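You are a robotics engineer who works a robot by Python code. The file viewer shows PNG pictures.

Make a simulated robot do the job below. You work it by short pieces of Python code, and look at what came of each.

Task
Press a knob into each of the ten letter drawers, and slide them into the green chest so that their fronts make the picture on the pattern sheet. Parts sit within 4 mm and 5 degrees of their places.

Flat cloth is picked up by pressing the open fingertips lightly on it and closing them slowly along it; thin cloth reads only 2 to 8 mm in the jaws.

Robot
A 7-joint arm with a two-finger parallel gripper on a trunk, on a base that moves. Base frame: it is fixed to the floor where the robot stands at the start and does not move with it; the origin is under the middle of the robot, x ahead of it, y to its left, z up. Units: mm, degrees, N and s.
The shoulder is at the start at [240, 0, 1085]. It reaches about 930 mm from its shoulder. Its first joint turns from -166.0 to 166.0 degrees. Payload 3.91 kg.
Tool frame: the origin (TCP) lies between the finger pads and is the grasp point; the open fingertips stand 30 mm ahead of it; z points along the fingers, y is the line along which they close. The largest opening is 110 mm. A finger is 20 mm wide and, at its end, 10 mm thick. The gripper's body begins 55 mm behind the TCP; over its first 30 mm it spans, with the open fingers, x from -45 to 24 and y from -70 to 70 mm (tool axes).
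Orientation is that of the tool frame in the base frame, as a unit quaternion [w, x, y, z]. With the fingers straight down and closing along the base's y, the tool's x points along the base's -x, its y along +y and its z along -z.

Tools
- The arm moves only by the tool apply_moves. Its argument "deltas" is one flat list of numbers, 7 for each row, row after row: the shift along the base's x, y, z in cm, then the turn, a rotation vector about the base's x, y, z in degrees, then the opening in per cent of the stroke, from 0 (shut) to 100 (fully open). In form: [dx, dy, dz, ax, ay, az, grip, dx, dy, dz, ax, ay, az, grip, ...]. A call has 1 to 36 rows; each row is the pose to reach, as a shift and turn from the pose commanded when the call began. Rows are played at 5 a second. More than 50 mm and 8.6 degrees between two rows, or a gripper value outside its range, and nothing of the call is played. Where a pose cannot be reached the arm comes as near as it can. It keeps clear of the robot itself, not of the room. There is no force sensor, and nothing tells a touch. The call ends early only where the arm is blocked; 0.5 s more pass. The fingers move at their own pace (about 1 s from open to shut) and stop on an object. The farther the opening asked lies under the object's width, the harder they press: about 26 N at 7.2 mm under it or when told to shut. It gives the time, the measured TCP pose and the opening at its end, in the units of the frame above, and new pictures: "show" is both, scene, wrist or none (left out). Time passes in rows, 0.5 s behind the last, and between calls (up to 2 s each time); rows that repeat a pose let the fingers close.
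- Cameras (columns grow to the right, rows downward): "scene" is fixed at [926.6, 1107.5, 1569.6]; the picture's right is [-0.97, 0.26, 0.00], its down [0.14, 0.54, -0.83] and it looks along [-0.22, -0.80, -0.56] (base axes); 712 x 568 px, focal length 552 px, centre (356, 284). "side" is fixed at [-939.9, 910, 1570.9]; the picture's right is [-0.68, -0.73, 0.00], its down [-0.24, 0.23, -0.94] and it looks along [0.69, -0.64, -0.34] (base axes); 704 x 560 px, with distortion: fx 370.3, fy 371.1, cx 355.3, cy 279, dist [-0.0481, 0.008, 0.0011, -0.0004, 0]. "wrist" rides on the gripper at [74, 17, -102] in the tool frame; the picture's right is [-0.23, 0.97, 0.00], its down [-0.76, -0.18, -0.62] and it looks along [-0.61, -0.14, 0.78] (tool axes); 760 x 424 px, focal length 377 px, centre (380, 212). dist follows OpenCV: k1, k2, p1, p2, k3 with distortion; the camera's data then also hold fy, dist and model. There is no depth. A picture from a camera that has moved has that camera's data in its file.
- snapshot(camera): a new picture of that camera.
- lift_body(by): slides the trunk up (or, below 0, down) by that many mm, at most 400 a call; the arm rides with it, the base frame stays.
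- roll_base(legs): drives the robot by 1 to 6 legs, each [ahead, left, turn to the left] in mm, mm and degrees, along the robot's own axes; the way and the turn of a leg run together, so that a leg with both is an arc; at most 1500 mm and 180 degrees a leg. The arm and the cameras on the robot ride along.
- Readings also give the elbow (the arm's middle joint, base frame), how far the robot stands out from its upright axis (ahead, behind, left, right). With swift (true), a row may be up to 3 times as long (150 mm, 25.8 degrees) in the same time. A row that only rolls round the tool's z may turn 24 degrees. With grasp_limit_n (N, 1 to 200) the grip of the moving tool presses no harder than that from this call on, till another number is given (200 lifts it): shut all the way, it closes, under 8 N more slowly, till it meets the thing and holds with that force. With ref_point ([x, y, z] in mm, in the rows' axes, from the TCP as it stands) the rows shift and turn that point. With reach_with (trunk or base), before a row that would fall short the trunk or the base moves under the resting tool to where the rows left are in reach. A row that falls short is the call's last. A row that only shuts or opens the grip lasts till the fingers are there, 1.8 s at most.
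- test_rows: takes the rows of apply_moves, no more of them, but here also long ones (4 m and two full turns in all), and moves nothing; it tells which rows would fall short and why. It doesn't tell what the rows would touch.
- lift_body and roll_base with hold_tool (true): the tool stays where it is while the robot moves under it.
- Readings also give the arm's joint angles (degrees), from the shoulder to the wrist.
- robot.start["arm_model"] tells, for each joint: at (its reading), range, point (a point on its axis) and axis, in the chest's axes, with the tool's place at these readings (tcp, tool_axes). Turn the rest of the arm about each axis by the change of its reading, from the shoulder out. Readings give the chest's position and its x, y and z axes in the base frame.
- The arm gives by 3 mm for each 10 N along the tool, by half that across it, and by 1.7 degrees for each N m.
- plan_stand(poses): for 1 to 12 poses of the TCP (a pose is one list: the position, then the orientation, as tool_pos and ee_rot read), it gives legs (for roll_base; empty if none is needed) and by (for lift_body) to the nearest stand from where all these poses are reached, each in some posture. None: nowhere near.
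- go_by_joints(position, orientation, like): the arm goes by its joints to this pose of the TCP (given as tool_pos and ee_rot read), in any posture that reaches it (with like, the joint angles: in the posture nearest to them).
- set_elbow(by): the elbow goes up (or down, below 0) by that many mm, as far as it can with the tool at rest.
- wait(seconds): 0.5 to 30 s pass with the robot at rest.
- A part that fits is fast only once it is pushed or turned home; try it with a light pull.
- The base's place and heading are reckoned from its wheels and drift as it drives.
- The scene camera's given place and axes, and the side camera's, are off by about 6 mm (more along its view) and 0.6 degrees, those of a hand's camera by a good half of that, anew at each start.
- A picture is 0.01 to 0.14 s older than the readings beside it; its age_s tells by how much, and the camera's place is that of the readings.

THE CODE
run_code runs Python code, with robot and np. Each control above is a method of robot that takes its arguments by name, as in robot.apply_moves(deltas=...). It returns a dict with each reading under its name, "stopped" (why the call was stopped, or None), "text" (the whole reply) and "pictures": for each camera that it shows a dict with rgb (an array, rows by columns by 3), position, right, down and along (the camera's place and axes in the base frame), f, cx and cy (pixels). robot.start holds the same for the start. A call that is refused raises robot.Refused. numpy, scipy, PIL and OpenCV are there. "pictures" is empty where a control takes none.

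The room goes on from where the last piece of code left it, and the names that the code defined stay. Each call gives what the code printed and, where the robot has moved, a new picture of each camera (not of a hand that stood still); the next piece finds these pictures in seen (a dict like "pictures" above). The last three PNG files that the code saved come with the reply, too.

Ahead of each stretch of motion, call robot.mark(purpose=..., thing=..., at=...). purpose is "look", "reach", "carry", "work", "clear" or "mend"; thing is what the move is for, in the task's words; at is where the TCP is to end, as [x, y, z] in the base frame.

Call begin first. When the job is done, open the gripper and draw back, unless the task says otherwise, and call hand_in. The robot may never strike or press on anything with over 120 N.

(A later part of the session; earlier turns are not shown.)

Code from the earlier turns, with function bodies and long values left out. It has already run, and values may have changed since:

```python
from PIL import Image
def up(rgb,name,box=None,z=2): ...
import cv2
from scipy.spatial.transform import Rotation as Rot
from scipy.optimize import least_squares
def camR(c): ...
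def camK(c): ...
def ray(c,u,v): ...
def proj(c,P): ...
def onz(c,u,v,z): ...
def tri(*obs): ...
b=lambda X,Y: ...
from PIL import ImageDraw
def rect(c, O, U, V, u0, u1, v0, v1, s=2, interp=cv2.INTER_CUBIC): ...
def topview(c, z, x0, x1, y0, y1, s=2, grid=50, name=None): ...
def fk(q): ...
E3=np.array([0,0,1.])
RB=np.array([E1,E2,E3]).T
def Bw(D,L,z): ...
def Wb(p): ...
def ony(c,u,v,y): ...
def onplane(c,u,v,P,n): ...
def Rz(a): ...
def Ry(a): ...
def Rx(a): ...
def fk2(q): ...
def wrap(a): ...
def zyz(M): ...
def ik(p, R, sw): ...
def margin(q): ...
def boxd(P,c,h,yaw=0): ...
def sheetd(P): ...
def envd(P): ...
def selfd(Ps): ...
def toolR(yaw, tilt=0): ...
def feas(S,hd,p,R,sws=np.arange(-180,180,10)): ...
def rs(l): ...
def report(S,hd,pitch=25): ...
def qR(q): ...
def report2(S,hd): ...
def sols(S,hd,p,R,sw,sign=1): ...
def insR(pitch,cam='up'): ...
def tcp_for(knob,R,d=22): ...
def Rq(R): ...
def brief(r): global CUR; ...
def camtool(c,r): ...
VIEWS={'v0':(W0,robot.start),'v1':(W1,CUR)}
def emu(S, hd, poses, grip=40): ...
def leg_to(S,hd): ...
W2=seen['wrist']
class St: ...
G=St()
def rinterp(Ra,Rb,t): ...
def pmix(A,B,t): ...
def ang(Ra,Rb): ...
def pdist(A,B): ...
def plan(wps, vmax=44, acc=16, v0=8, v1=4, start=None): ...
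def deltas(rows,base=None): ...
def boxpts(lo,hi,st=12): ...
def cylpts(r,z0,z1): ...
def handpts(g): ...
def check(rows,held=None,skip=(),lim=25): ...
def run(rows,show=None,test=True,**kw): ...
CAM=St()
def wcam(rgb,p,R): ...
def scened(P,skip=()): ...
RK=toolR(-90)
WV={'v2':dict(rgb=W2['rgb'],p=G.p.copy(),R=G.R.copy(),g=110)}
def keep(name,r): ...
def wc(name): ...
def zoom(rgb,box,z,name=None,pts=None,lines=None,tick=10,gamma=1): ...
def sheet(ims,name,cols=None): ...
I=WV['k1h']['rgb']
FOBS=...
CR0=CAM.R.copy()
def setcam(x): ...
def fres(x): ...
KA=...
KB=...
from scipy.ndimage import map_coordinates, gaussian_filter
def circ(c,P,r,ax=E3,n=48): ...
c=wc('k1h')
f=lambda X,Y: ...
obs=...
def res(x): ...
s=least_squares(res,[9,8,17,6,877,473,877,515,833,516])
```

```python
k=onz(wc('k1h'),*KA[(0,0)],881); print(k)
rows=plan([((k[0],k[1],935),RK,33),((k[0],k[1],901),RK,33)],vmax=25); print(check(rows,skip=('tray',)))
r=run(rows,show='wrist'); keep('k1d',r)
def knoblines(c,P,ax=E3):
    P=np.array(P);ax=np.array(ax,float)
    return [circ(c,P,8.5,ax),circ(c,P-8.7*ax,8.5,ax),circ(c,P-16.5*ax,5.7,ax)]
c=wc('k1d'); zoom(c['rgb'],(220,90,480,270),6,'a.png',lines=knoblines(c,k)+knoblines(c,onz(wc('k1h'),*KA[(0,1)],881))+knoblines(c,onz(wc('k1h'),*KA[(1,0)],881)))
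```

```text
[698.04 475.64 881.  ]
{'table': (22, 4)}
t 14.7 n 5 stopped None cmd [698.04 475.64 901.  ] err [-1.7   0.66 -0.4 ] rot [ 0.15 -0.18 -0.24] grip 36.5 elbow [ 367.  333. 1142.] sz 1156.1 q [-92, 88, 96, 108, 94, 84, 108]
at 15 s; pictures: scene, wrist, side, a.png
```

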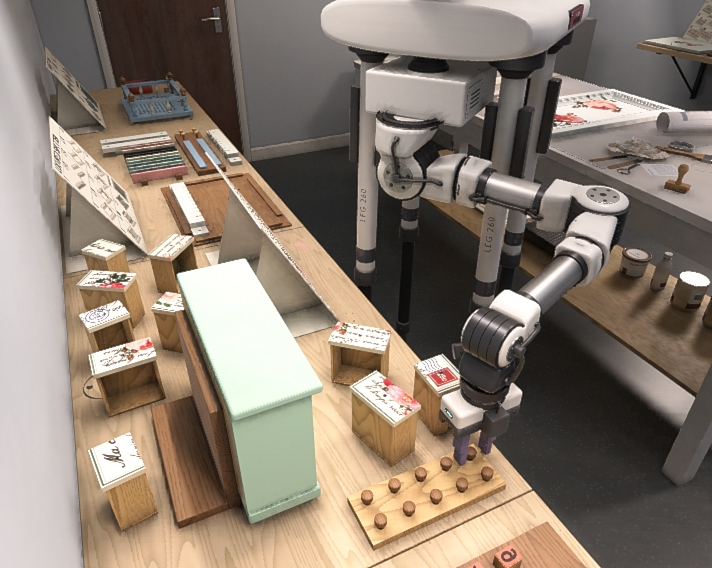

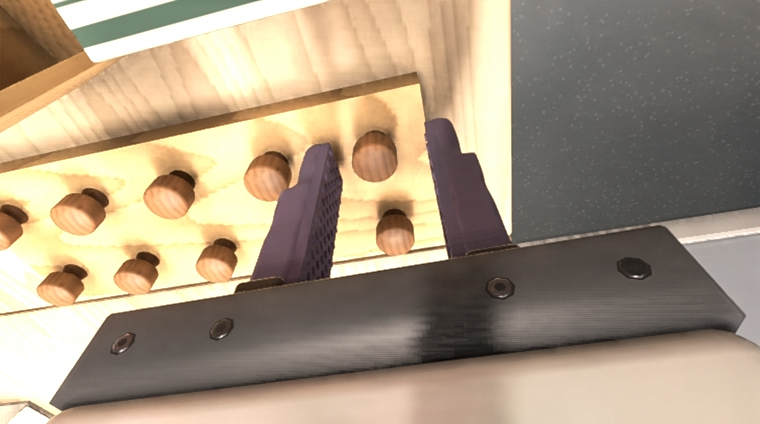

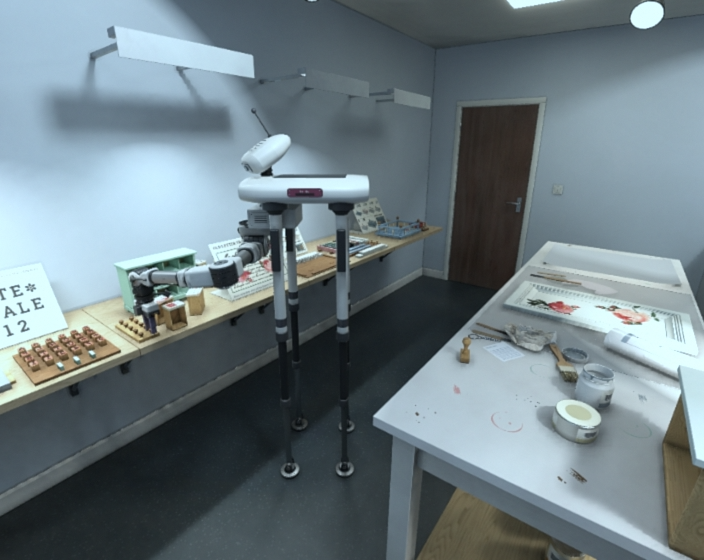

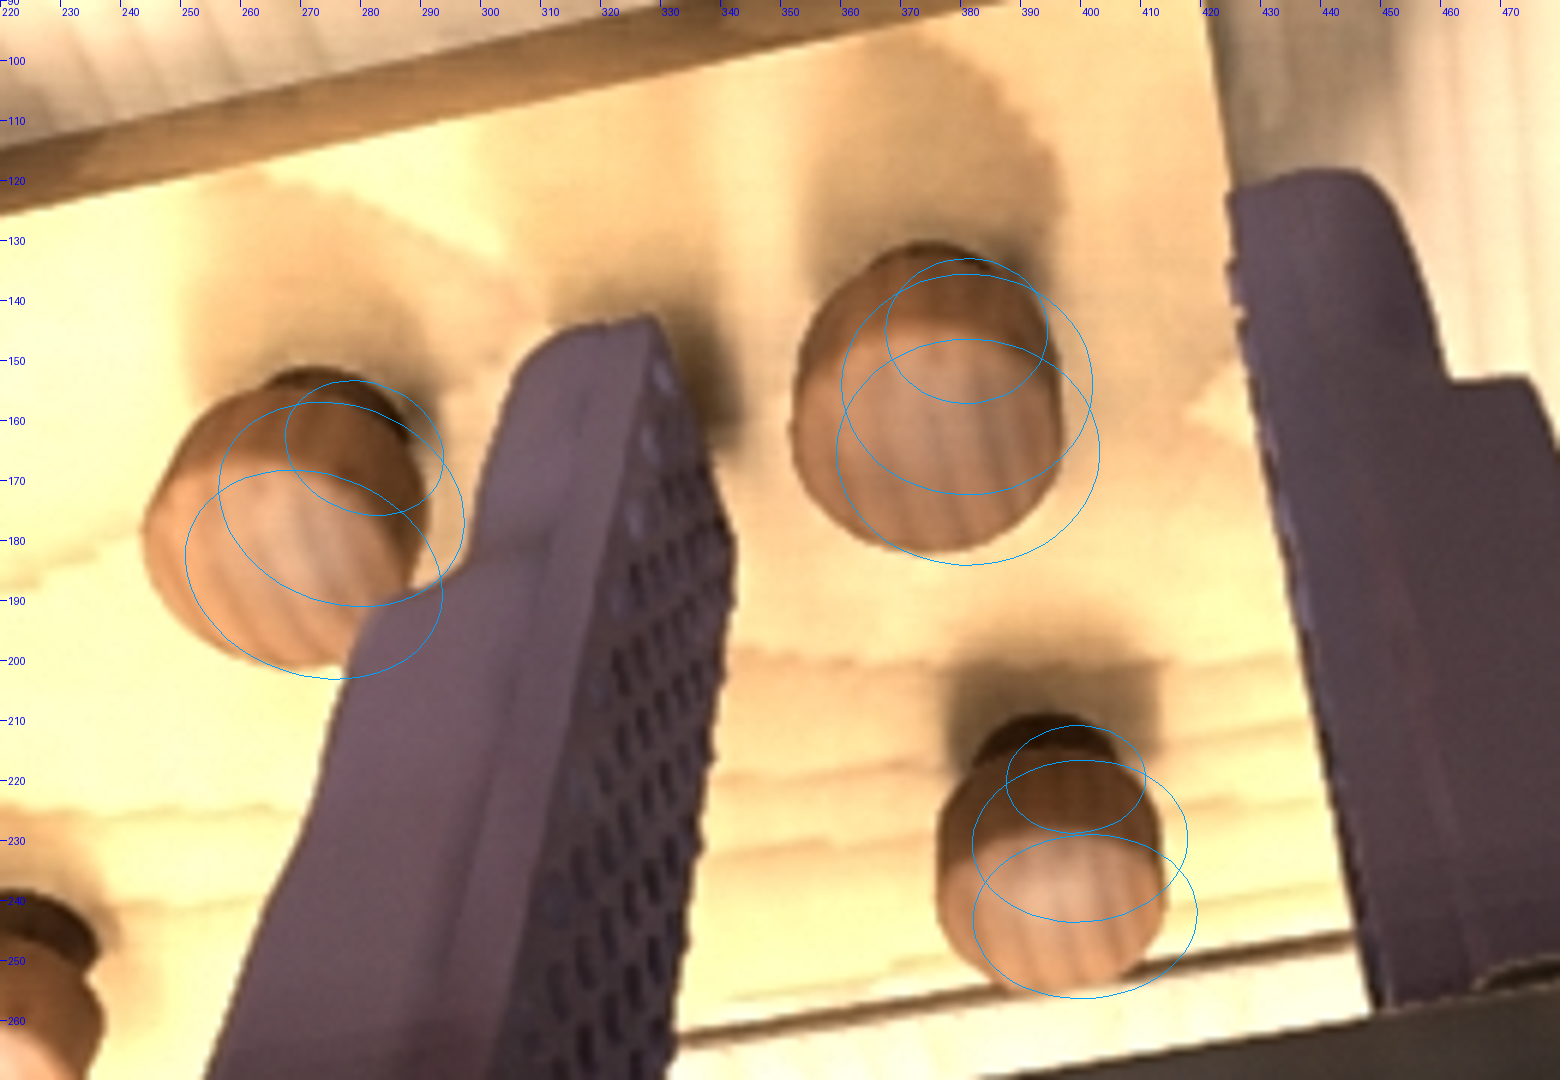

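```python
def poses_of(r):
    c=r['pictures']['wrist']; Rt=RB.T@qR(r['ee_rot']); Rc=(camR(c)@RB).T@CR0
    pc=Wb(c['position'])-Rc@np.array([74,17,-102.])
    q=np.array(r['joint angles']); Ch=np.array(r['chest axes']).T; pf,Rf,_,_=fk2(q); pf=Wb(np.array(r['chest position'])+Ch@(pf+[100,0,0])); Rf=RB.T@Ch@Rf
    return (Wb(r['tool_pos']),Rt),(pc,Rc),(pf,Rf)
def rv(Ra,Rb): return np.degrees(Rot.from_matrix(Ra@Rb.T).as_rotvec())
for n in ('k1h','k1d'):
    v=WV[n]
    for nm,(p,R) in zip(('read','cam','fk'),poses_of(v['r'])): print(n,nm,p-v['p'],rv(R,v['R']))
    print(v['r']['chest position'],v['r']['robot x, y, heading'],v['r']['ee_rot'],v['r']['pictures']['wrist']['age_s'])
r=robot.snapshot(camera='wrist'); print(r['text']); I2=r['pictures']['wrist']['rgb']; print(r['pictures']['wrist']['position'],WV['k1d']['r']['pictures']['wrist']['position'])
g=lambda I:cv2.cvtColor(np.asarray(I).astype(np.uint8),cv2.COLOR_RGB2GRAY).astype(np.float32)
print(cv2.phaseCorrelate(g(WV['k1d']['rgb'])[100:290,0:240],g(I2)[100:290,0:240]))
```

```text
k1h read [ 1.05 -1.22 -0.8 ] [ 0.15 -0.18 -0.24]
k1h cam [-0.8  -1.7  -2.03] [ 0.14 -0.29 -0.25]
k1h fk [ 1.79 -1.25 -0.26] [ 0.21 -0.26 -0.12]
[471.8, 52.7, 1156.1] [371.9, -53.0, 45.8] [-0.002, 0.769, -0.64, 0.0] 0.021
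k1d read [-1.7   0.66 -0.4 ] [ 0.15 -0.18 -0.24]
k1d cam [-1.76 -0.19 -2.03] [ 0.06 -0.28 -0.28]
k1d fk [0.23 0.49 0.23] [ 0.17 -0.25 -0.2 ]
[471.8, 52.7, 1156.1] [371.9, -53.0, 45.8] [-0.002, 0.769, -0.64, 0.0] 0.026
taken
[ 592.1  520.4 1000.8] [ 592.1  520.4 1000.8]
((0.003863835849301722, -0.011984069109217899), 1.0018403944041994)
at 15 s; pictures: none, as the robot has not moved
```

```python
def sample(I,uv): return np.stack([map_coordinates(I[...,ch],[uv[...,1]-.5,uv[...,0]-.5],order=1,mode='nearest') for ch in range(I.shape[2])],-1)
def edgefit(rgb,model,x0,prior=None,ranges=(6,3,2),minmag=6,sig=.7,mask=None):
    # model(x) -> (uv, uv a little along the curve, polarity: +1 brighter along the normal, 0 any)
    I=np.stack([gaussian_filter(np.asarray(rgb)[...,ch].astype(float),sig) for ch in range(3)],-1); x=np.array(x0,float)
    for rg in ranges:
        uv,uv2,pol=model(x); t=uv2-uv; t/=np.linalg.norm(t,axis=1)[:,None]; n=np.c_[t[:,1],-t[:,0]]
        s=np.arange(-rg-.5,rg+.51,.25); S=sum(sample(I,uv[:,None]+s[None,:,None]*n[:,None]+o*t[:,None]) for o in(-1,0,1))/3
        dS=(S[:,4:]-S[:,:-4]); sm=s[2:-2]
        mag=np.where(pol[:,None]==0,np.linalg.norm(dS,axis=2)/1.73,dS.mean(2)*pol[:,None])
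        j=(mag*np.exp(-.5*(sm/(rg*1.2))**2)).argmax(1); ii=np.arange(len(j))
        for _ in range(3):
            j=np.clip(j,1,len(sm)-2); j=j+(mag[ii,j+1]>mag[ii,j])-(mag[ii,j-1]>mag[ii,j]).astype(int)
        ok=(j>0)&(j<len(sm)-1); j=np.clip(j,1,len(sm)-2)
        a,b,c_=mag[ii,j-1],mag[ii,j],mag[ii,j+1]; off=sm[j]+.25*np.clip(.5*(a-c_)/np.minimum(a-2*b+c_,-1e-6),-1,1)
        ok&=(b>minmag)&(uv[:,0]>2)&(uv[:,0]<I.shape[1]-2)&(uv[:,1]>2)&(uv[:,1]<I.shape[0]-2)
        if mask is not None: ok&=mask[np.clip(uv[:,1].astype(int),0,I.shape[0]-1),np.clip(uv[:,0].astype(int),0,I.shape[1]-1)]
        tg=uv+off[:,None]*n
        def res(x):
            r=((model(x)[0]-tg)*n).sum(1)[ok]
            r=np.sign(r)*np.sqrt(np.log1p((r/.5)**2))
            return r if prior is None else np.r_[r,prior(x)]
        x=least_squares(res,x,x_scale=1.,diff_step=None).x
    r=((model(x)[0]-tg)*n).sum(1)
    return x,dict(n=int(ok.sum()),N=len(ok),med=round(float(np.median(np.abs(r[ok]))),2),inl=int((np.abs(r[ok])<.7).sum()),pts=tg[ok],r=r,ok=ok)
def handmask(g,dil=3):
    m=np.zeros((424,760),np.uint8); c=wcam(None,np.zeros(3),np.eye(3))
    cv2.fillPoly(m,[np.array([(0,424),(45,405),(108,312),(660,223),(748,315),(760,330),(760,424)],np.int32)],1)
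    o=g/2+.6
    for s in (1,-1):
        for w,z0,z1 in ((10.5,8,30),(17.5,-55,10),(20,-75,-42)):
            Pp=np.array([[x,s*y,z] for x in(-10.3,10.3) for y in(o,o+w) for z in(z0,z1)])
            cv2.fillConvexPoly(m,cv2.convexHull(np.round(proj(c,Pp)).astype(np.int32)),1)
    return cv2.dilate(m,np.ones((2*dil+1,2*dil+1),np.uint8))==0
RKN=8.6
def knobmodel(c,z,ax=E3):
    def m(x):
        P=np.array([x[0],x[1],z if len(x)<3 else x[2]]); v=np.array(c['position'])-P; v-=ax*(v@ax); v/=np.linalg.norm(v); w=np.cross(ax,v)
        def arc(a,dz): a=np.radians(a)[:,None]; return P-dz*ax+RKN*(v*np.cos(a)+w*np.sin(a))
        A=np.arange(95,266,5.);B=np.arange(-50,51,5.)
        return proj(c,np.vstack([arc(A,0),arc(B,0)])),proj(c,np.vstack([arc(A+1,0),arc(B+1,0)])),np.r_[-np.ones(len(A)),np.ones(len(B))]
    return m
def findknob(c,k,g,ranges=(10,5,2,2)):
    x,inf=edgefit(c['rgb'],knobmodel(c,k[2]),k[:2],ranges=ranges,mask=handmask(g)); return np.array([*x,k[2]]),inf
c=wc('k1d'); k2,inf=findknob(c,k,36.5); print(k2,{a:inf[a] for a in('n','N','med','inl')}, onz(c,374.6,163.2,881))
zoom(c['rgb'],(320,110,450,200),10,'a.png',lines=knoblines(c,k2),pts=inf['pts'])
for n in('k1h','k1d'):
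    c=wc(n); out=[]
    for i in range(4):
        for j in range(2):
            if (i,j)==(1,1): continue
            kk,inf=findknob(c,np.array([698.5+45*i+(1.5 if n=='k1d' else -.5),475.5-.7*i+42*j,881]),36.5,(6,3,2)); out.append(kk[:2]); 
    print(n,np.array(out).ravel())
```

```text
[700.41 474.24 881.  ] {'n': 56, 'N': 56, 'med': 0.27, 'inl': 51} [700.29 473.8  881.  ]
k1h [698.11 476.07 698.66 518.15 743.23 475.32 788.16 474.74 788.56 516.67 833.09 473.96 833.42 515.95]
k1d [700.41 474.24 700.83 516.68 745.24 473.75 790.08 472.85 790.32 515.09 834.58 472.13 834.93 514.26]
at 15 s; pictures: a.png
```

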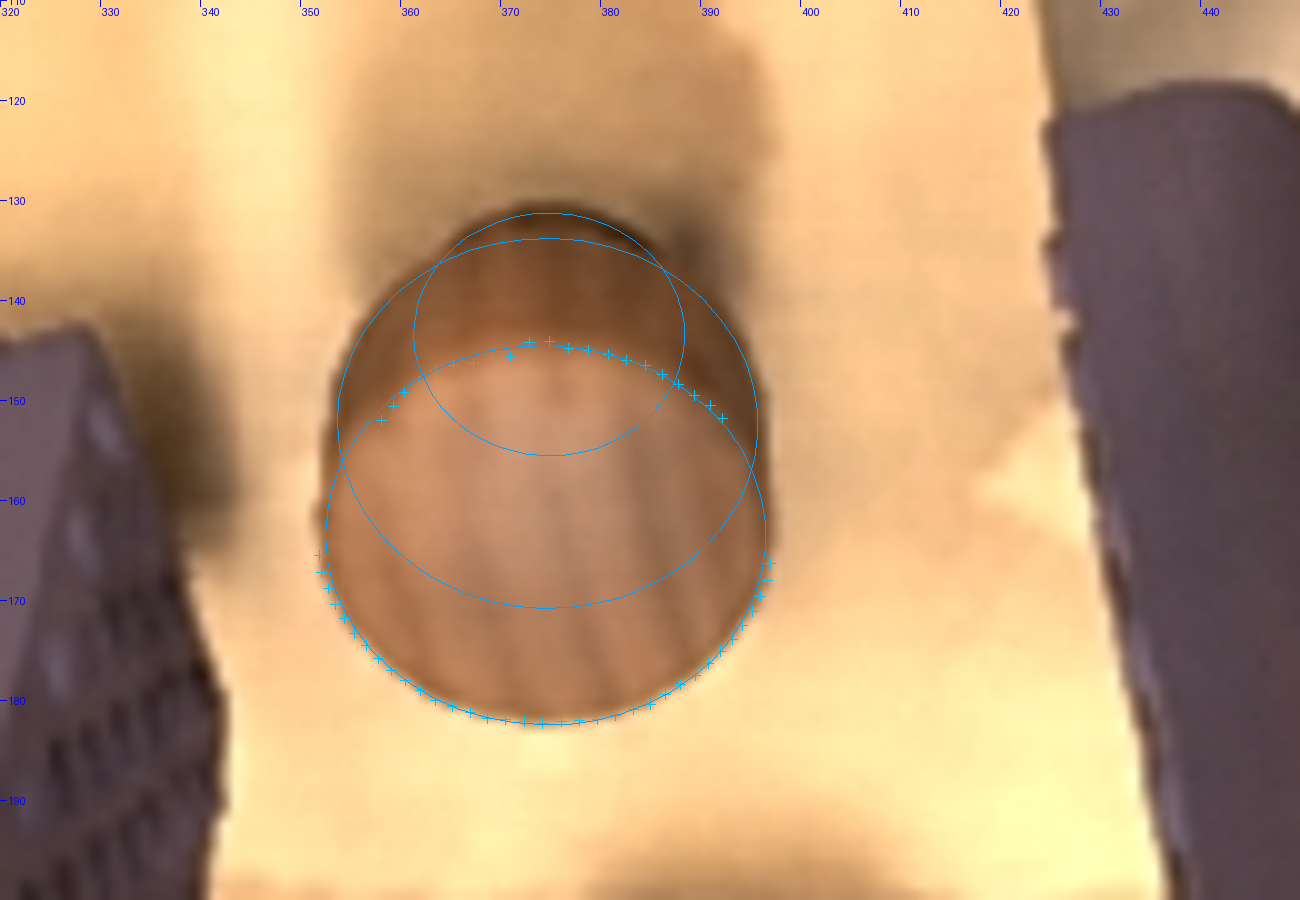

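```python
RKN=8.7
p=np.array([700.4,474.3,900.0])
r=run([(p,RK,30.),(p,RK,30.),(p,RK,0.)],show='wrist'); keep('k1g',r)
c=wc('k1g')
for nm,(pp,R) in zip(('read','cam','fk'),poses_of(r)): print(nm,pp-G.p,rv(R,G.R))
out=[]
for i in range(1,4):
    for j in range(2):
        if (i,j)==(1,1): continue
        kk,inf=findknob(c,np.array([700+45*i,474.5-.7*i+42*j,881]),17,(6,3,2)); out.append(kk[:2])
print(np.array(out).ravel())
zoom(c['rgb'],(320,110,450,200),10,'a.png',lines=knoblines(c,[p[0],p[1],881]))
```

```text
t 15.9 n 3 stopped None cmd [700.4 474.3 900. ] err [-1.09  1.03 -0.8 ] rot [ 0.15 -0.18 -0.24] grip 16.4 elbow [ 367.  332. 1141.] sz 1156.1 q [-92, 88, 96, 108, 94, 84, 108]
read [-1.09  1.03 -0.8 ] [ 0.15 -0.18 -0.24]
cam [-1.15 -0.61 -0.42] [ 0.07 -0.3  -0.2 ]
fk [0.35 0.17 0.1 ] [ 0.12 -0.21 -0.22]
[744.95 473.55 789.81 472.91 790.25 515.19 834.45 472.25 834.8  514.29]
at 16 s; pictures: scene, wrist, side, a.png
```

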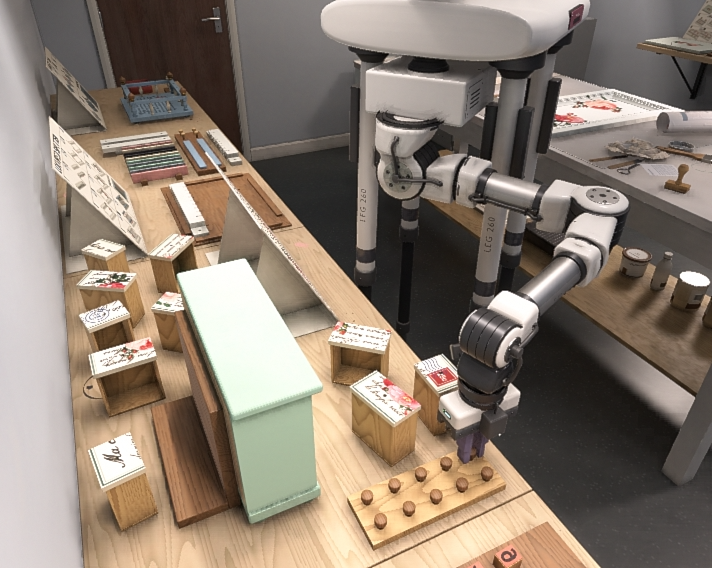

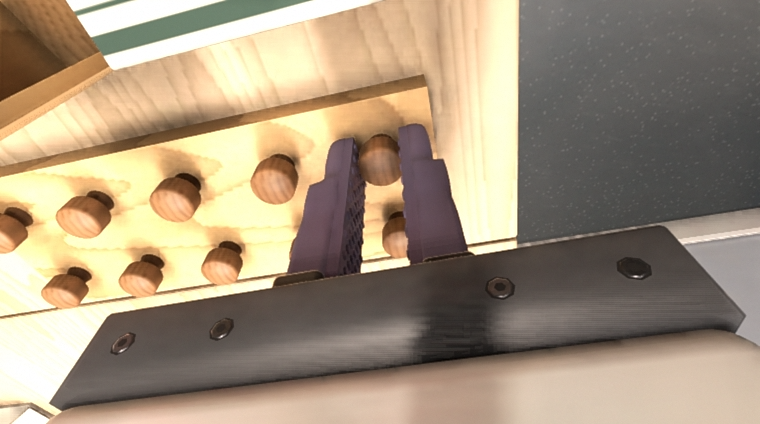

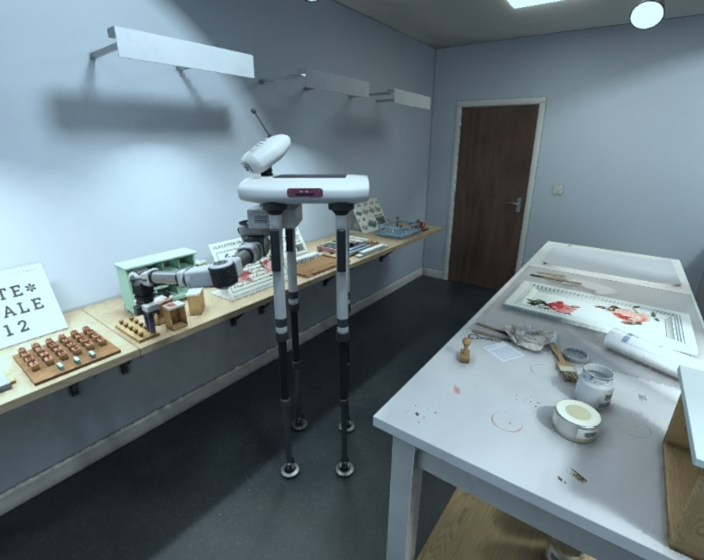

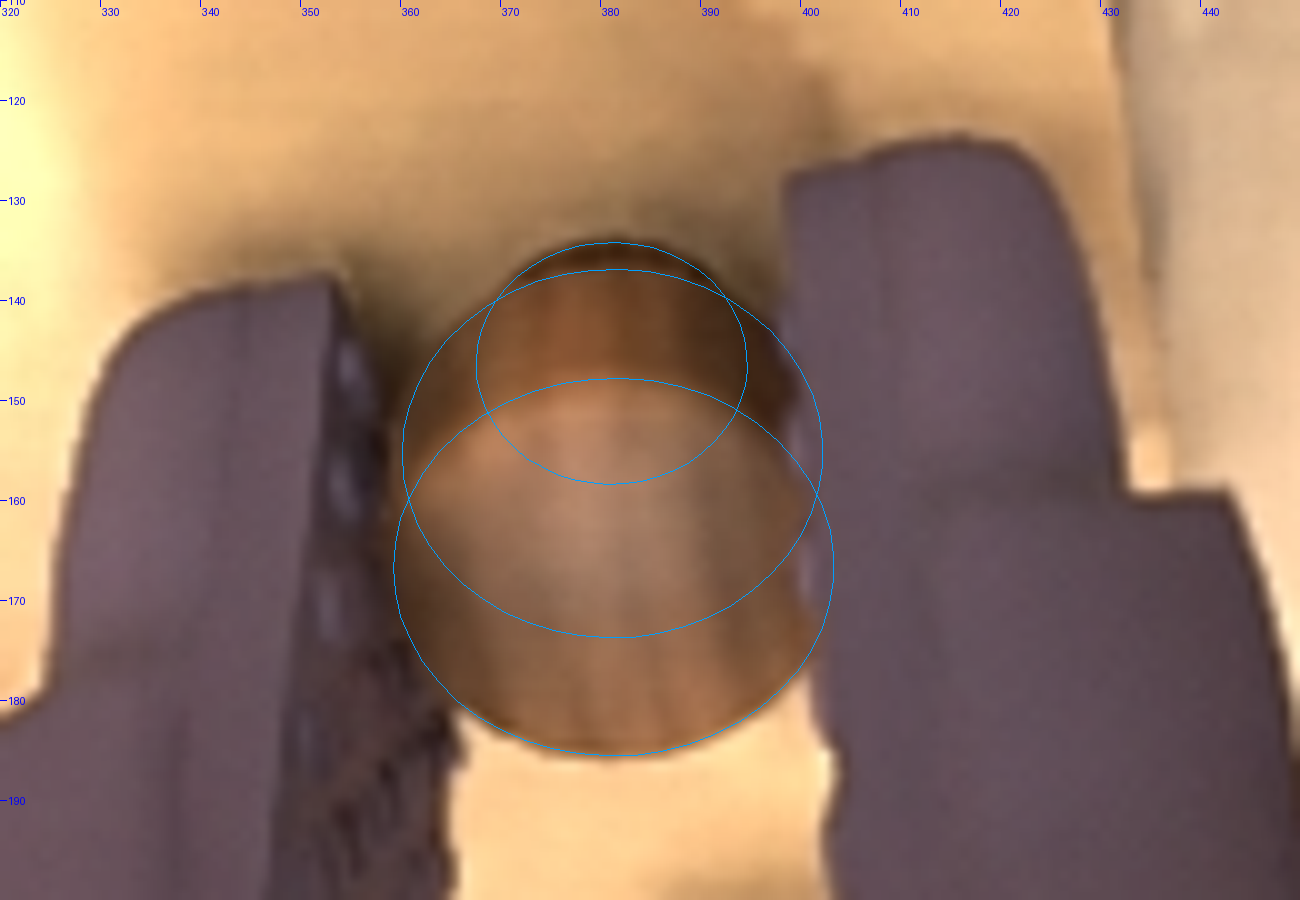

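```python
KHELD=cylpts(9,17,46)
print(onz(wc('v2'),1165/3.5,1/3.5,955),onz(wc('v2'),763/3.5,126/3.5,955))
rows=plan([((700.4,474.3,1040),RK,0,70),((694,370,1040),RK,0,25),((694,370,1022),RK,0)],v0=6,acc=12); print(check(rows,KHELD,skip=('tray','table')))
robot.mark(purpose='carry',thing='knob to the stamp drawer',at=Bw(694,370,990).tolist())
r=run(rows,show='wrist'); keep('k1a',r)
zoom(wc('k1a')['rgb'],(240,20,520,220),5.5,'a.png')
```

```text
[692.16 369.38 955.  ] [797.24 372.62 955.  ]
{'T4': (22, 9)}
t 18.3 n 10 stopped None cmd [ 694.  370. 1022.] err [-1.48  0.46 -0.2 ] rot [ 0.15 -0.18 -0.15] grip 16.3 elbow [ 336.  304. 1210.] sz 1156.1 q [-98, 98, 82, 128, 79, 91, 95]
at 18 s; pictures: scene, wrist, side, a.png
```

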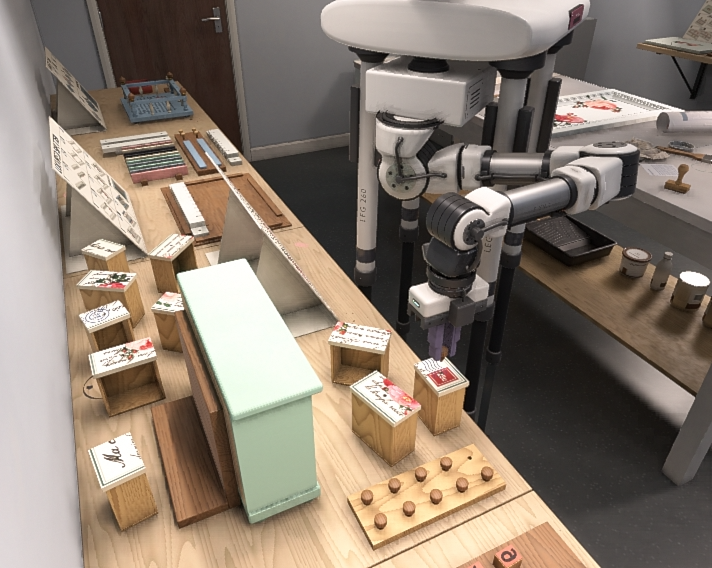

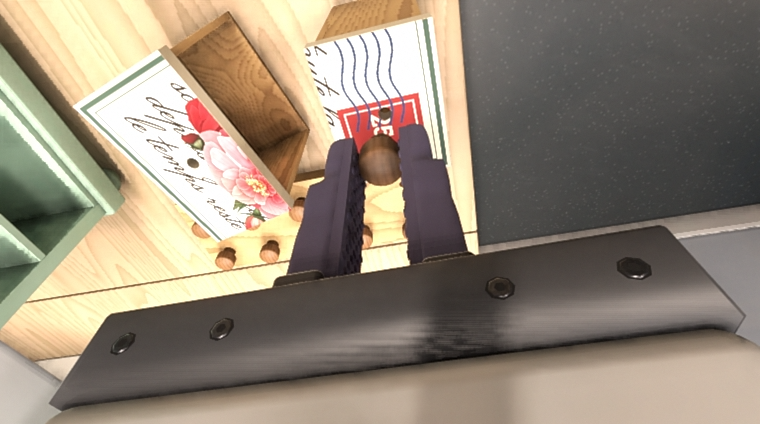

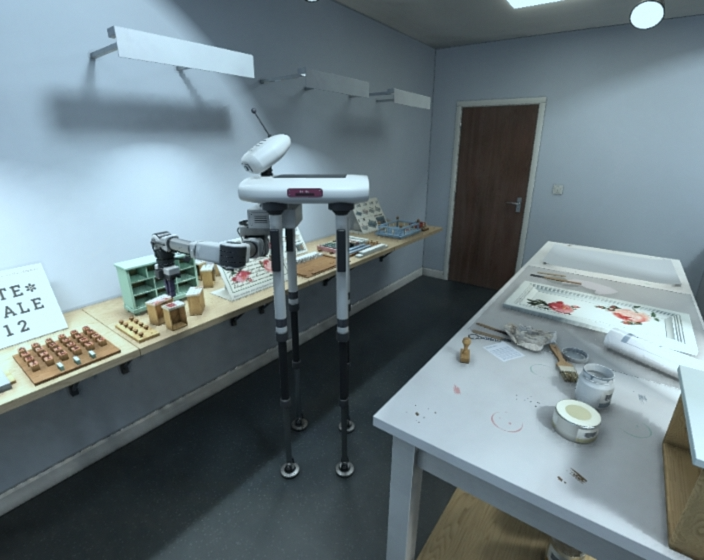

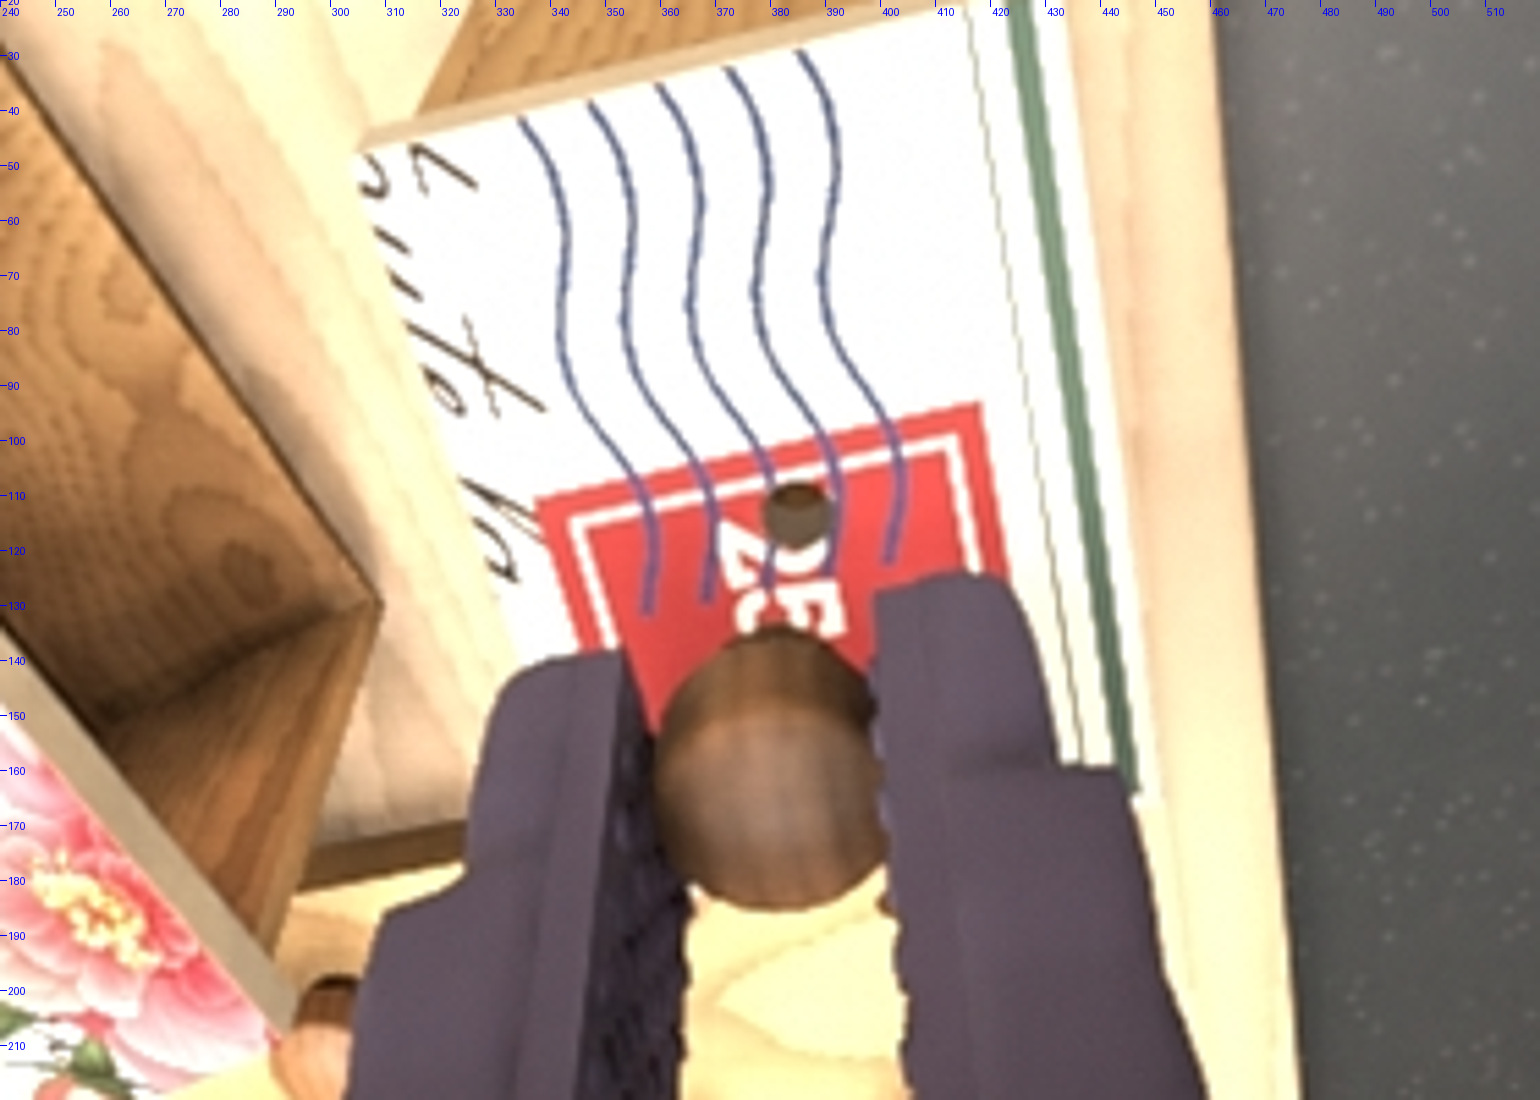

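```python
def bestpose(v):
    ps=poses_of(v['r']); return np.mean([p for p,R in ps],0),v['R']
def grayf(I,sig=0): 
    g=np.asarray(I).astype(float)[...,:3].mean(2); return gaussian_filter(g,sig) if sig else g
def planematch(cA,cB,P,z0,mA=None,mB=None,sA=.6,sB=.6,fitz=True):
    # points P (x,y) of a level plane; find z and the shift/yaw of view B's pose that make both views agree
    A=grayf(cA['rgb'],sA)[...,None];B=grayf(cB['rgb'],sB)[...,None]
    P3=np.c_[P,np.full(len(P),z0)]; ua=proj(cA,P3); ub=proj(cB,P3)
    ok=np.ones(len(P),bool)
    for u,m in((ua,mA),(ub,mB)):
        ok&=(u[:,0]>4)&(u[:,0]<756)&(u[:,1]>4)&(u[:,1]<420)
        if m is not None: ok&=m[np.clip(u[:,1].astype(int),0,423),np.clip(u[:,0].astype(int),0,759)]
    P3=P3[ok]; a=sample(A,ua[ok])[:,0]; a=(a-a.mean())/a.std(); o=np.array(cA['position']); C=P3.mean(0)
    def res(x,Bi):
        Q=o+(P3-o)*((z0+x[0]*fitz-o[2])/(z0-o[2])); Q=(Q-C)@Rz(x[3]).T+C+[x[1],x[2],0]
        b=sample(Bi,proj(cB,Q))[:,0]; return (b-b.mean())/b.std()-a
    x=np.zeros(4)
    for s in (5,2.5,1,0):
        x=least_squares(res,x,args=(gaussian_filter(B,(s,s,0)) if s else B,),diff_step=None,x_scale=1,loss='soft_l1').x
    return x,round(float(np.std(res(x,B))),2),len(P3)
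def rectpts(D,L,a,h,w,st=.6):
    g=np.stack(np.meshgrid(np.arange(-h/2,h/2,st),np.arange(-w/2,w/2,st)),-1).reshape(-1,2); return g@Rz(a)[:2,:2].T+[D,L]
c=wc('k1a'); print('holes',onz(c,385,113.5,955),onz(c,193.5,162.5,955))
print(planematch(c,wc('v2'),rectpts(798,374,-164.7,50,96),955,handmask(17),handmask(110),sA=1.3))
print(planematch(c,wc('v2'),rectpts(692,370,-179.7,50,70),955,handmask(17),handmask(110),sA=1.3))
print(planematch(wc('k1h'),wc('v2'),rectpts(798,374,-164.7,50,96),955,handmask(37),handmask(110),sA=1.8))
print(planematch(wc('k1h'),c,rectpts(798,374,-164.7,50,96),955,handmask(37),handmask(17),sA=1.))
for n in ('k1h','k1d','k1g','k1a'): print(n,bestpose(WV[n])[0]-WV[n]['p'])
print('v2 read',Wb(VIEWS['v2'][1]['tool_pos'])-WV['v2']['p'],Wb(W2['position'])-WV['v2']['R']@[74,17,-102]-WV['v2']['p'])
cs=[onz(c,*uv,955) for uv in [(305,47),(433.2,17.5),(75.5,105),(161,49),(290,207),(218,241)]]; print(np.array(cs))
up(seen['scene']['rgb'],'a.png',(405,320,485,400),12); up(seen['side']['rgb'],'b.png',(140,265,205,330),14)
```

```text
holes [691.87 369.67 955.  ] [796.5  373.24 955.  ]
(array([-2.27, -0.21, -1.58, -0.11]), 0.23, 10935)
(array([-75.21,  12.93, -51.94,  16.79]), 1.04, 2099)
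(array([ 0.43,  0.24, -2.91, -0.13]), 0.27, 2268)
(array([ 2.51,  0.47, -3.56, -0.2 ]), 0.29, 2268)
k1h [ 0.68 -1.39 -1.03]
k1d [-1.08  0.32 -0.73]
k1g [-0.63  0.2  -0.37]
k1a [-0.6  -0.71  0.06]
v2 read [-1.33  0.94  0.1 ] [-2.06  0.33 -2.3 ]
[[718.95 331.98 955.  ]
 [663.14 333.15 955.  ]
 [834.44 331.78 955.  ]
 [780.15 318.47 955.  ]
 [757.93 412.9  955.  ]
 [811.46 427.75 955.  ]]
at 18 s; pictures: a.png, b.png
```

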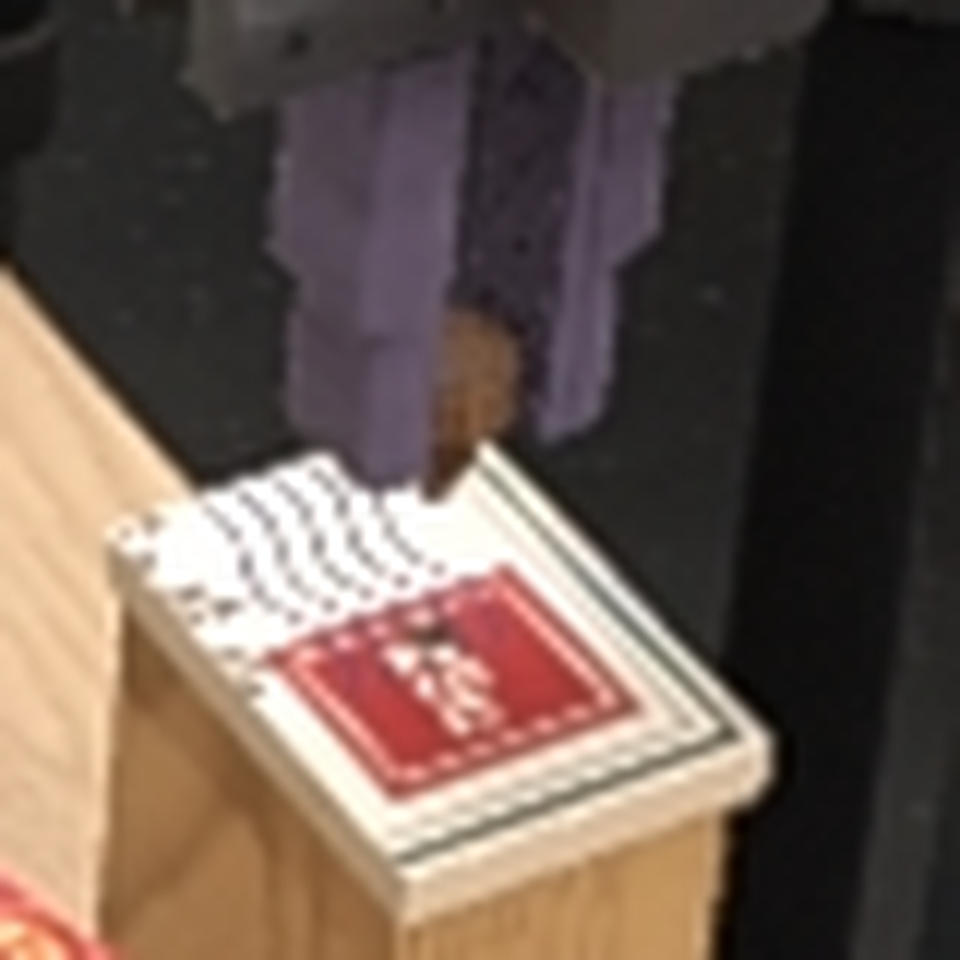

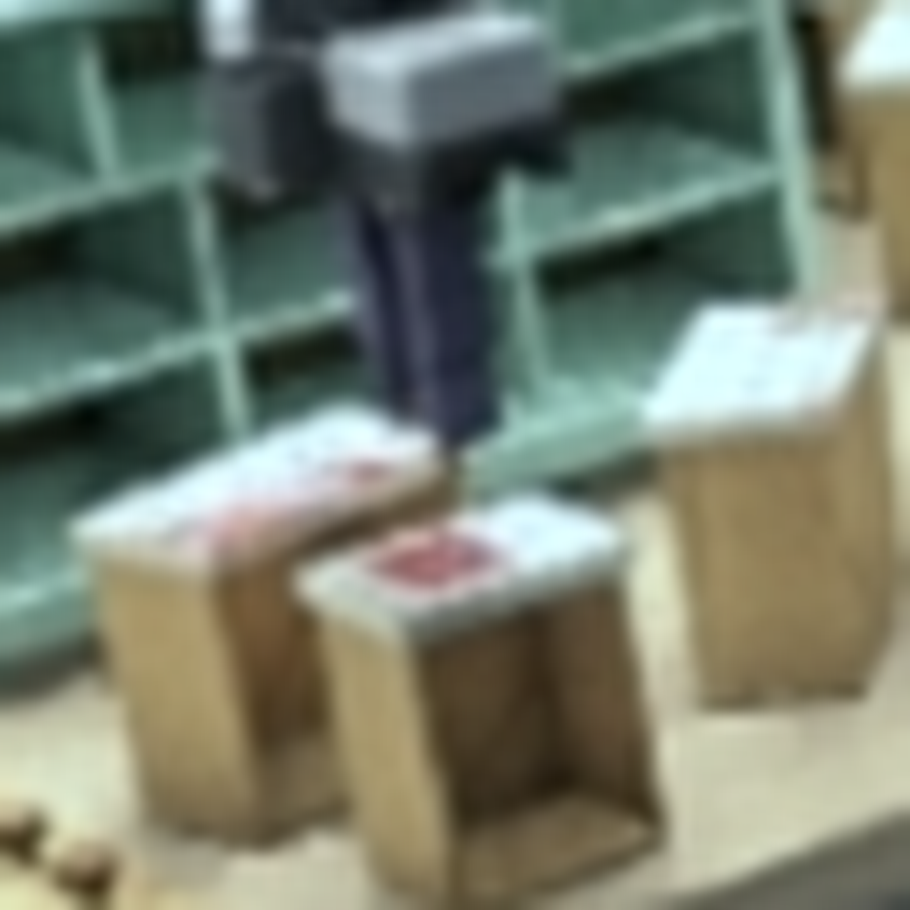

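```python
ZF=954.
def holemodel(c,z,r=None):
    A=np.radians(np.arange(0,360,12.))[:,None]
    def m(x):
        P=np.array([x[0],x[1],z]); rr=r or x[2]
        f=lambda a:P+rr*(np.array([1,0,0.])*np.cos(a)+np.array([0,1,0.])*np.sin(a))
        return proj(c,f(A)),proj(c,f(A+.02)),np.ones(len(A))
    return m
def inhand(rgb,x0=(0,0)):
    c=wcam(rgb,np.zeros(3),np.eye(3)); ax=np.array([0,0,-1.])
    def m(x):
        P=np.array([x[0],x[1],19.]); v=c['position']-P; v-=ax*(v@ax); v/=np.linalg.norm(v); w=np.cross(ax,v)
        def arc(a,dz,r): a=np.radians(a)[:,None]; return P-dz*ax+r*(v*np.cos(a)+w*np.sin(a))
        A=np.arange(135,226,4.);B=np.arange(-35,36,5.)
        return proj(c,np.vstack([arc(A,0,RKN),arc(B,16.8,5.8)])),proj(c,np.vstack([arc(A+1,0,RKN),arc(B+1,16.8,5.8)])),np.zeros(len(A)+len(B))
    x,inf=edgefit(rgb,m,x0,ranges=(4,2,1.5)); return x,inf
def sm(inf): return {a:inf[a] for a in('n','N','med','inl')}
c=wc('k1a')
h,inf=edgefit(c['rgb'],holemodel(c,ZF),[*onz(c,385,113.5,ZF)[:2],3],ranges=(3,2,1.5)); print(h,sm(inf))
hb,infb=edgefit(c['rgb'],holemodel(c,ZF),[*onz(c,193.5,162.5,ZF)[:2],3],ranges=(3,2,1.5)); print(hb,sm(infb))
kx,inf2=inhand(c['rgb']); print(kx,sm(inf2), inhand(WV['k1g']['rgb'])[0])
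zoom(c['rgb'],(345,95,425,195),10,'a.png',pts=np.vstack([inf['pts'],inf2['pts']]))
p=np.array([h[0],h[1],0])-RK@[kx[0],kx[1],0]; p[2]=1003
r=run(plan([(p,RK,0)],vmax=12),show='wrist'); keep('k1b',r)
c=wc('k1b'); h2,inf=edgefit(c['rgb'],holemodel(c,ZF),h,ranges=(4,2,1.5)); print(h2,sm(inf))
print(planematch(c,wc('k1a'),rectpts(691,369,-179,52,68),954,handmask(17),handmask(17)))
print(planematch(c,wc('k1a'),rectpts(796,373,-165,52,94),954,handmask(17),handmask(17)))
zoom(c['rgb'],(345,95,425,195),10,'b.png',pts=inf['pts'],lines=[circ(c,G.p+RK@[kx[0],kx[1],G.p[2]-ZF],3)])
```

```text
[692.62 370.55   4.88] {'n': 15, 'N': 30, 'med': 0.14, 'inl': 14}
numpy/_core/fromnumeric.py:3860: RuntimeWarning: Mean of empty slice.
  return _methods._mean(a, axis=axis, dtype=dtype,
numpy/_core/_methods.py:144: RuntimeWarning: invalid value encountered in scalar divide
  ret = ret.dtype.type(ret / rcount)
[797.19 373.7    3.  ] {'n': 0, 'N': 30, 'med': nan, 'inl': 0}
[0.01 0.1 ] {'n': 38, 'N': 38, 'med': 0.12, 'inl': 38} [-0.03  0.02]
t 19.2 n 3 stopped None cmd [ 692.72  370.56 1003.  ] err [-0.59 -0.53 -1.6 ] rot [ 0.15 -0.18 -0.24] grip 16.3 elbow [ 337.  307. 1203.] sz 1156.1 q [-98, 97, 85, 128, 82, 90, 95]
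[693.86 371.01   5.01] {'n': 12, 'N': 30, 'med': 0.28, 'inl': 8}
(array([12.06,  0.49,  0.25, -0.1 ]), 0.58, 6384)
(array([12.05,  0.52,  0.18, -0.05]), 0.12, 13659)
at 19 s; pictures: scene, wrist, side, a.png, b.png
```

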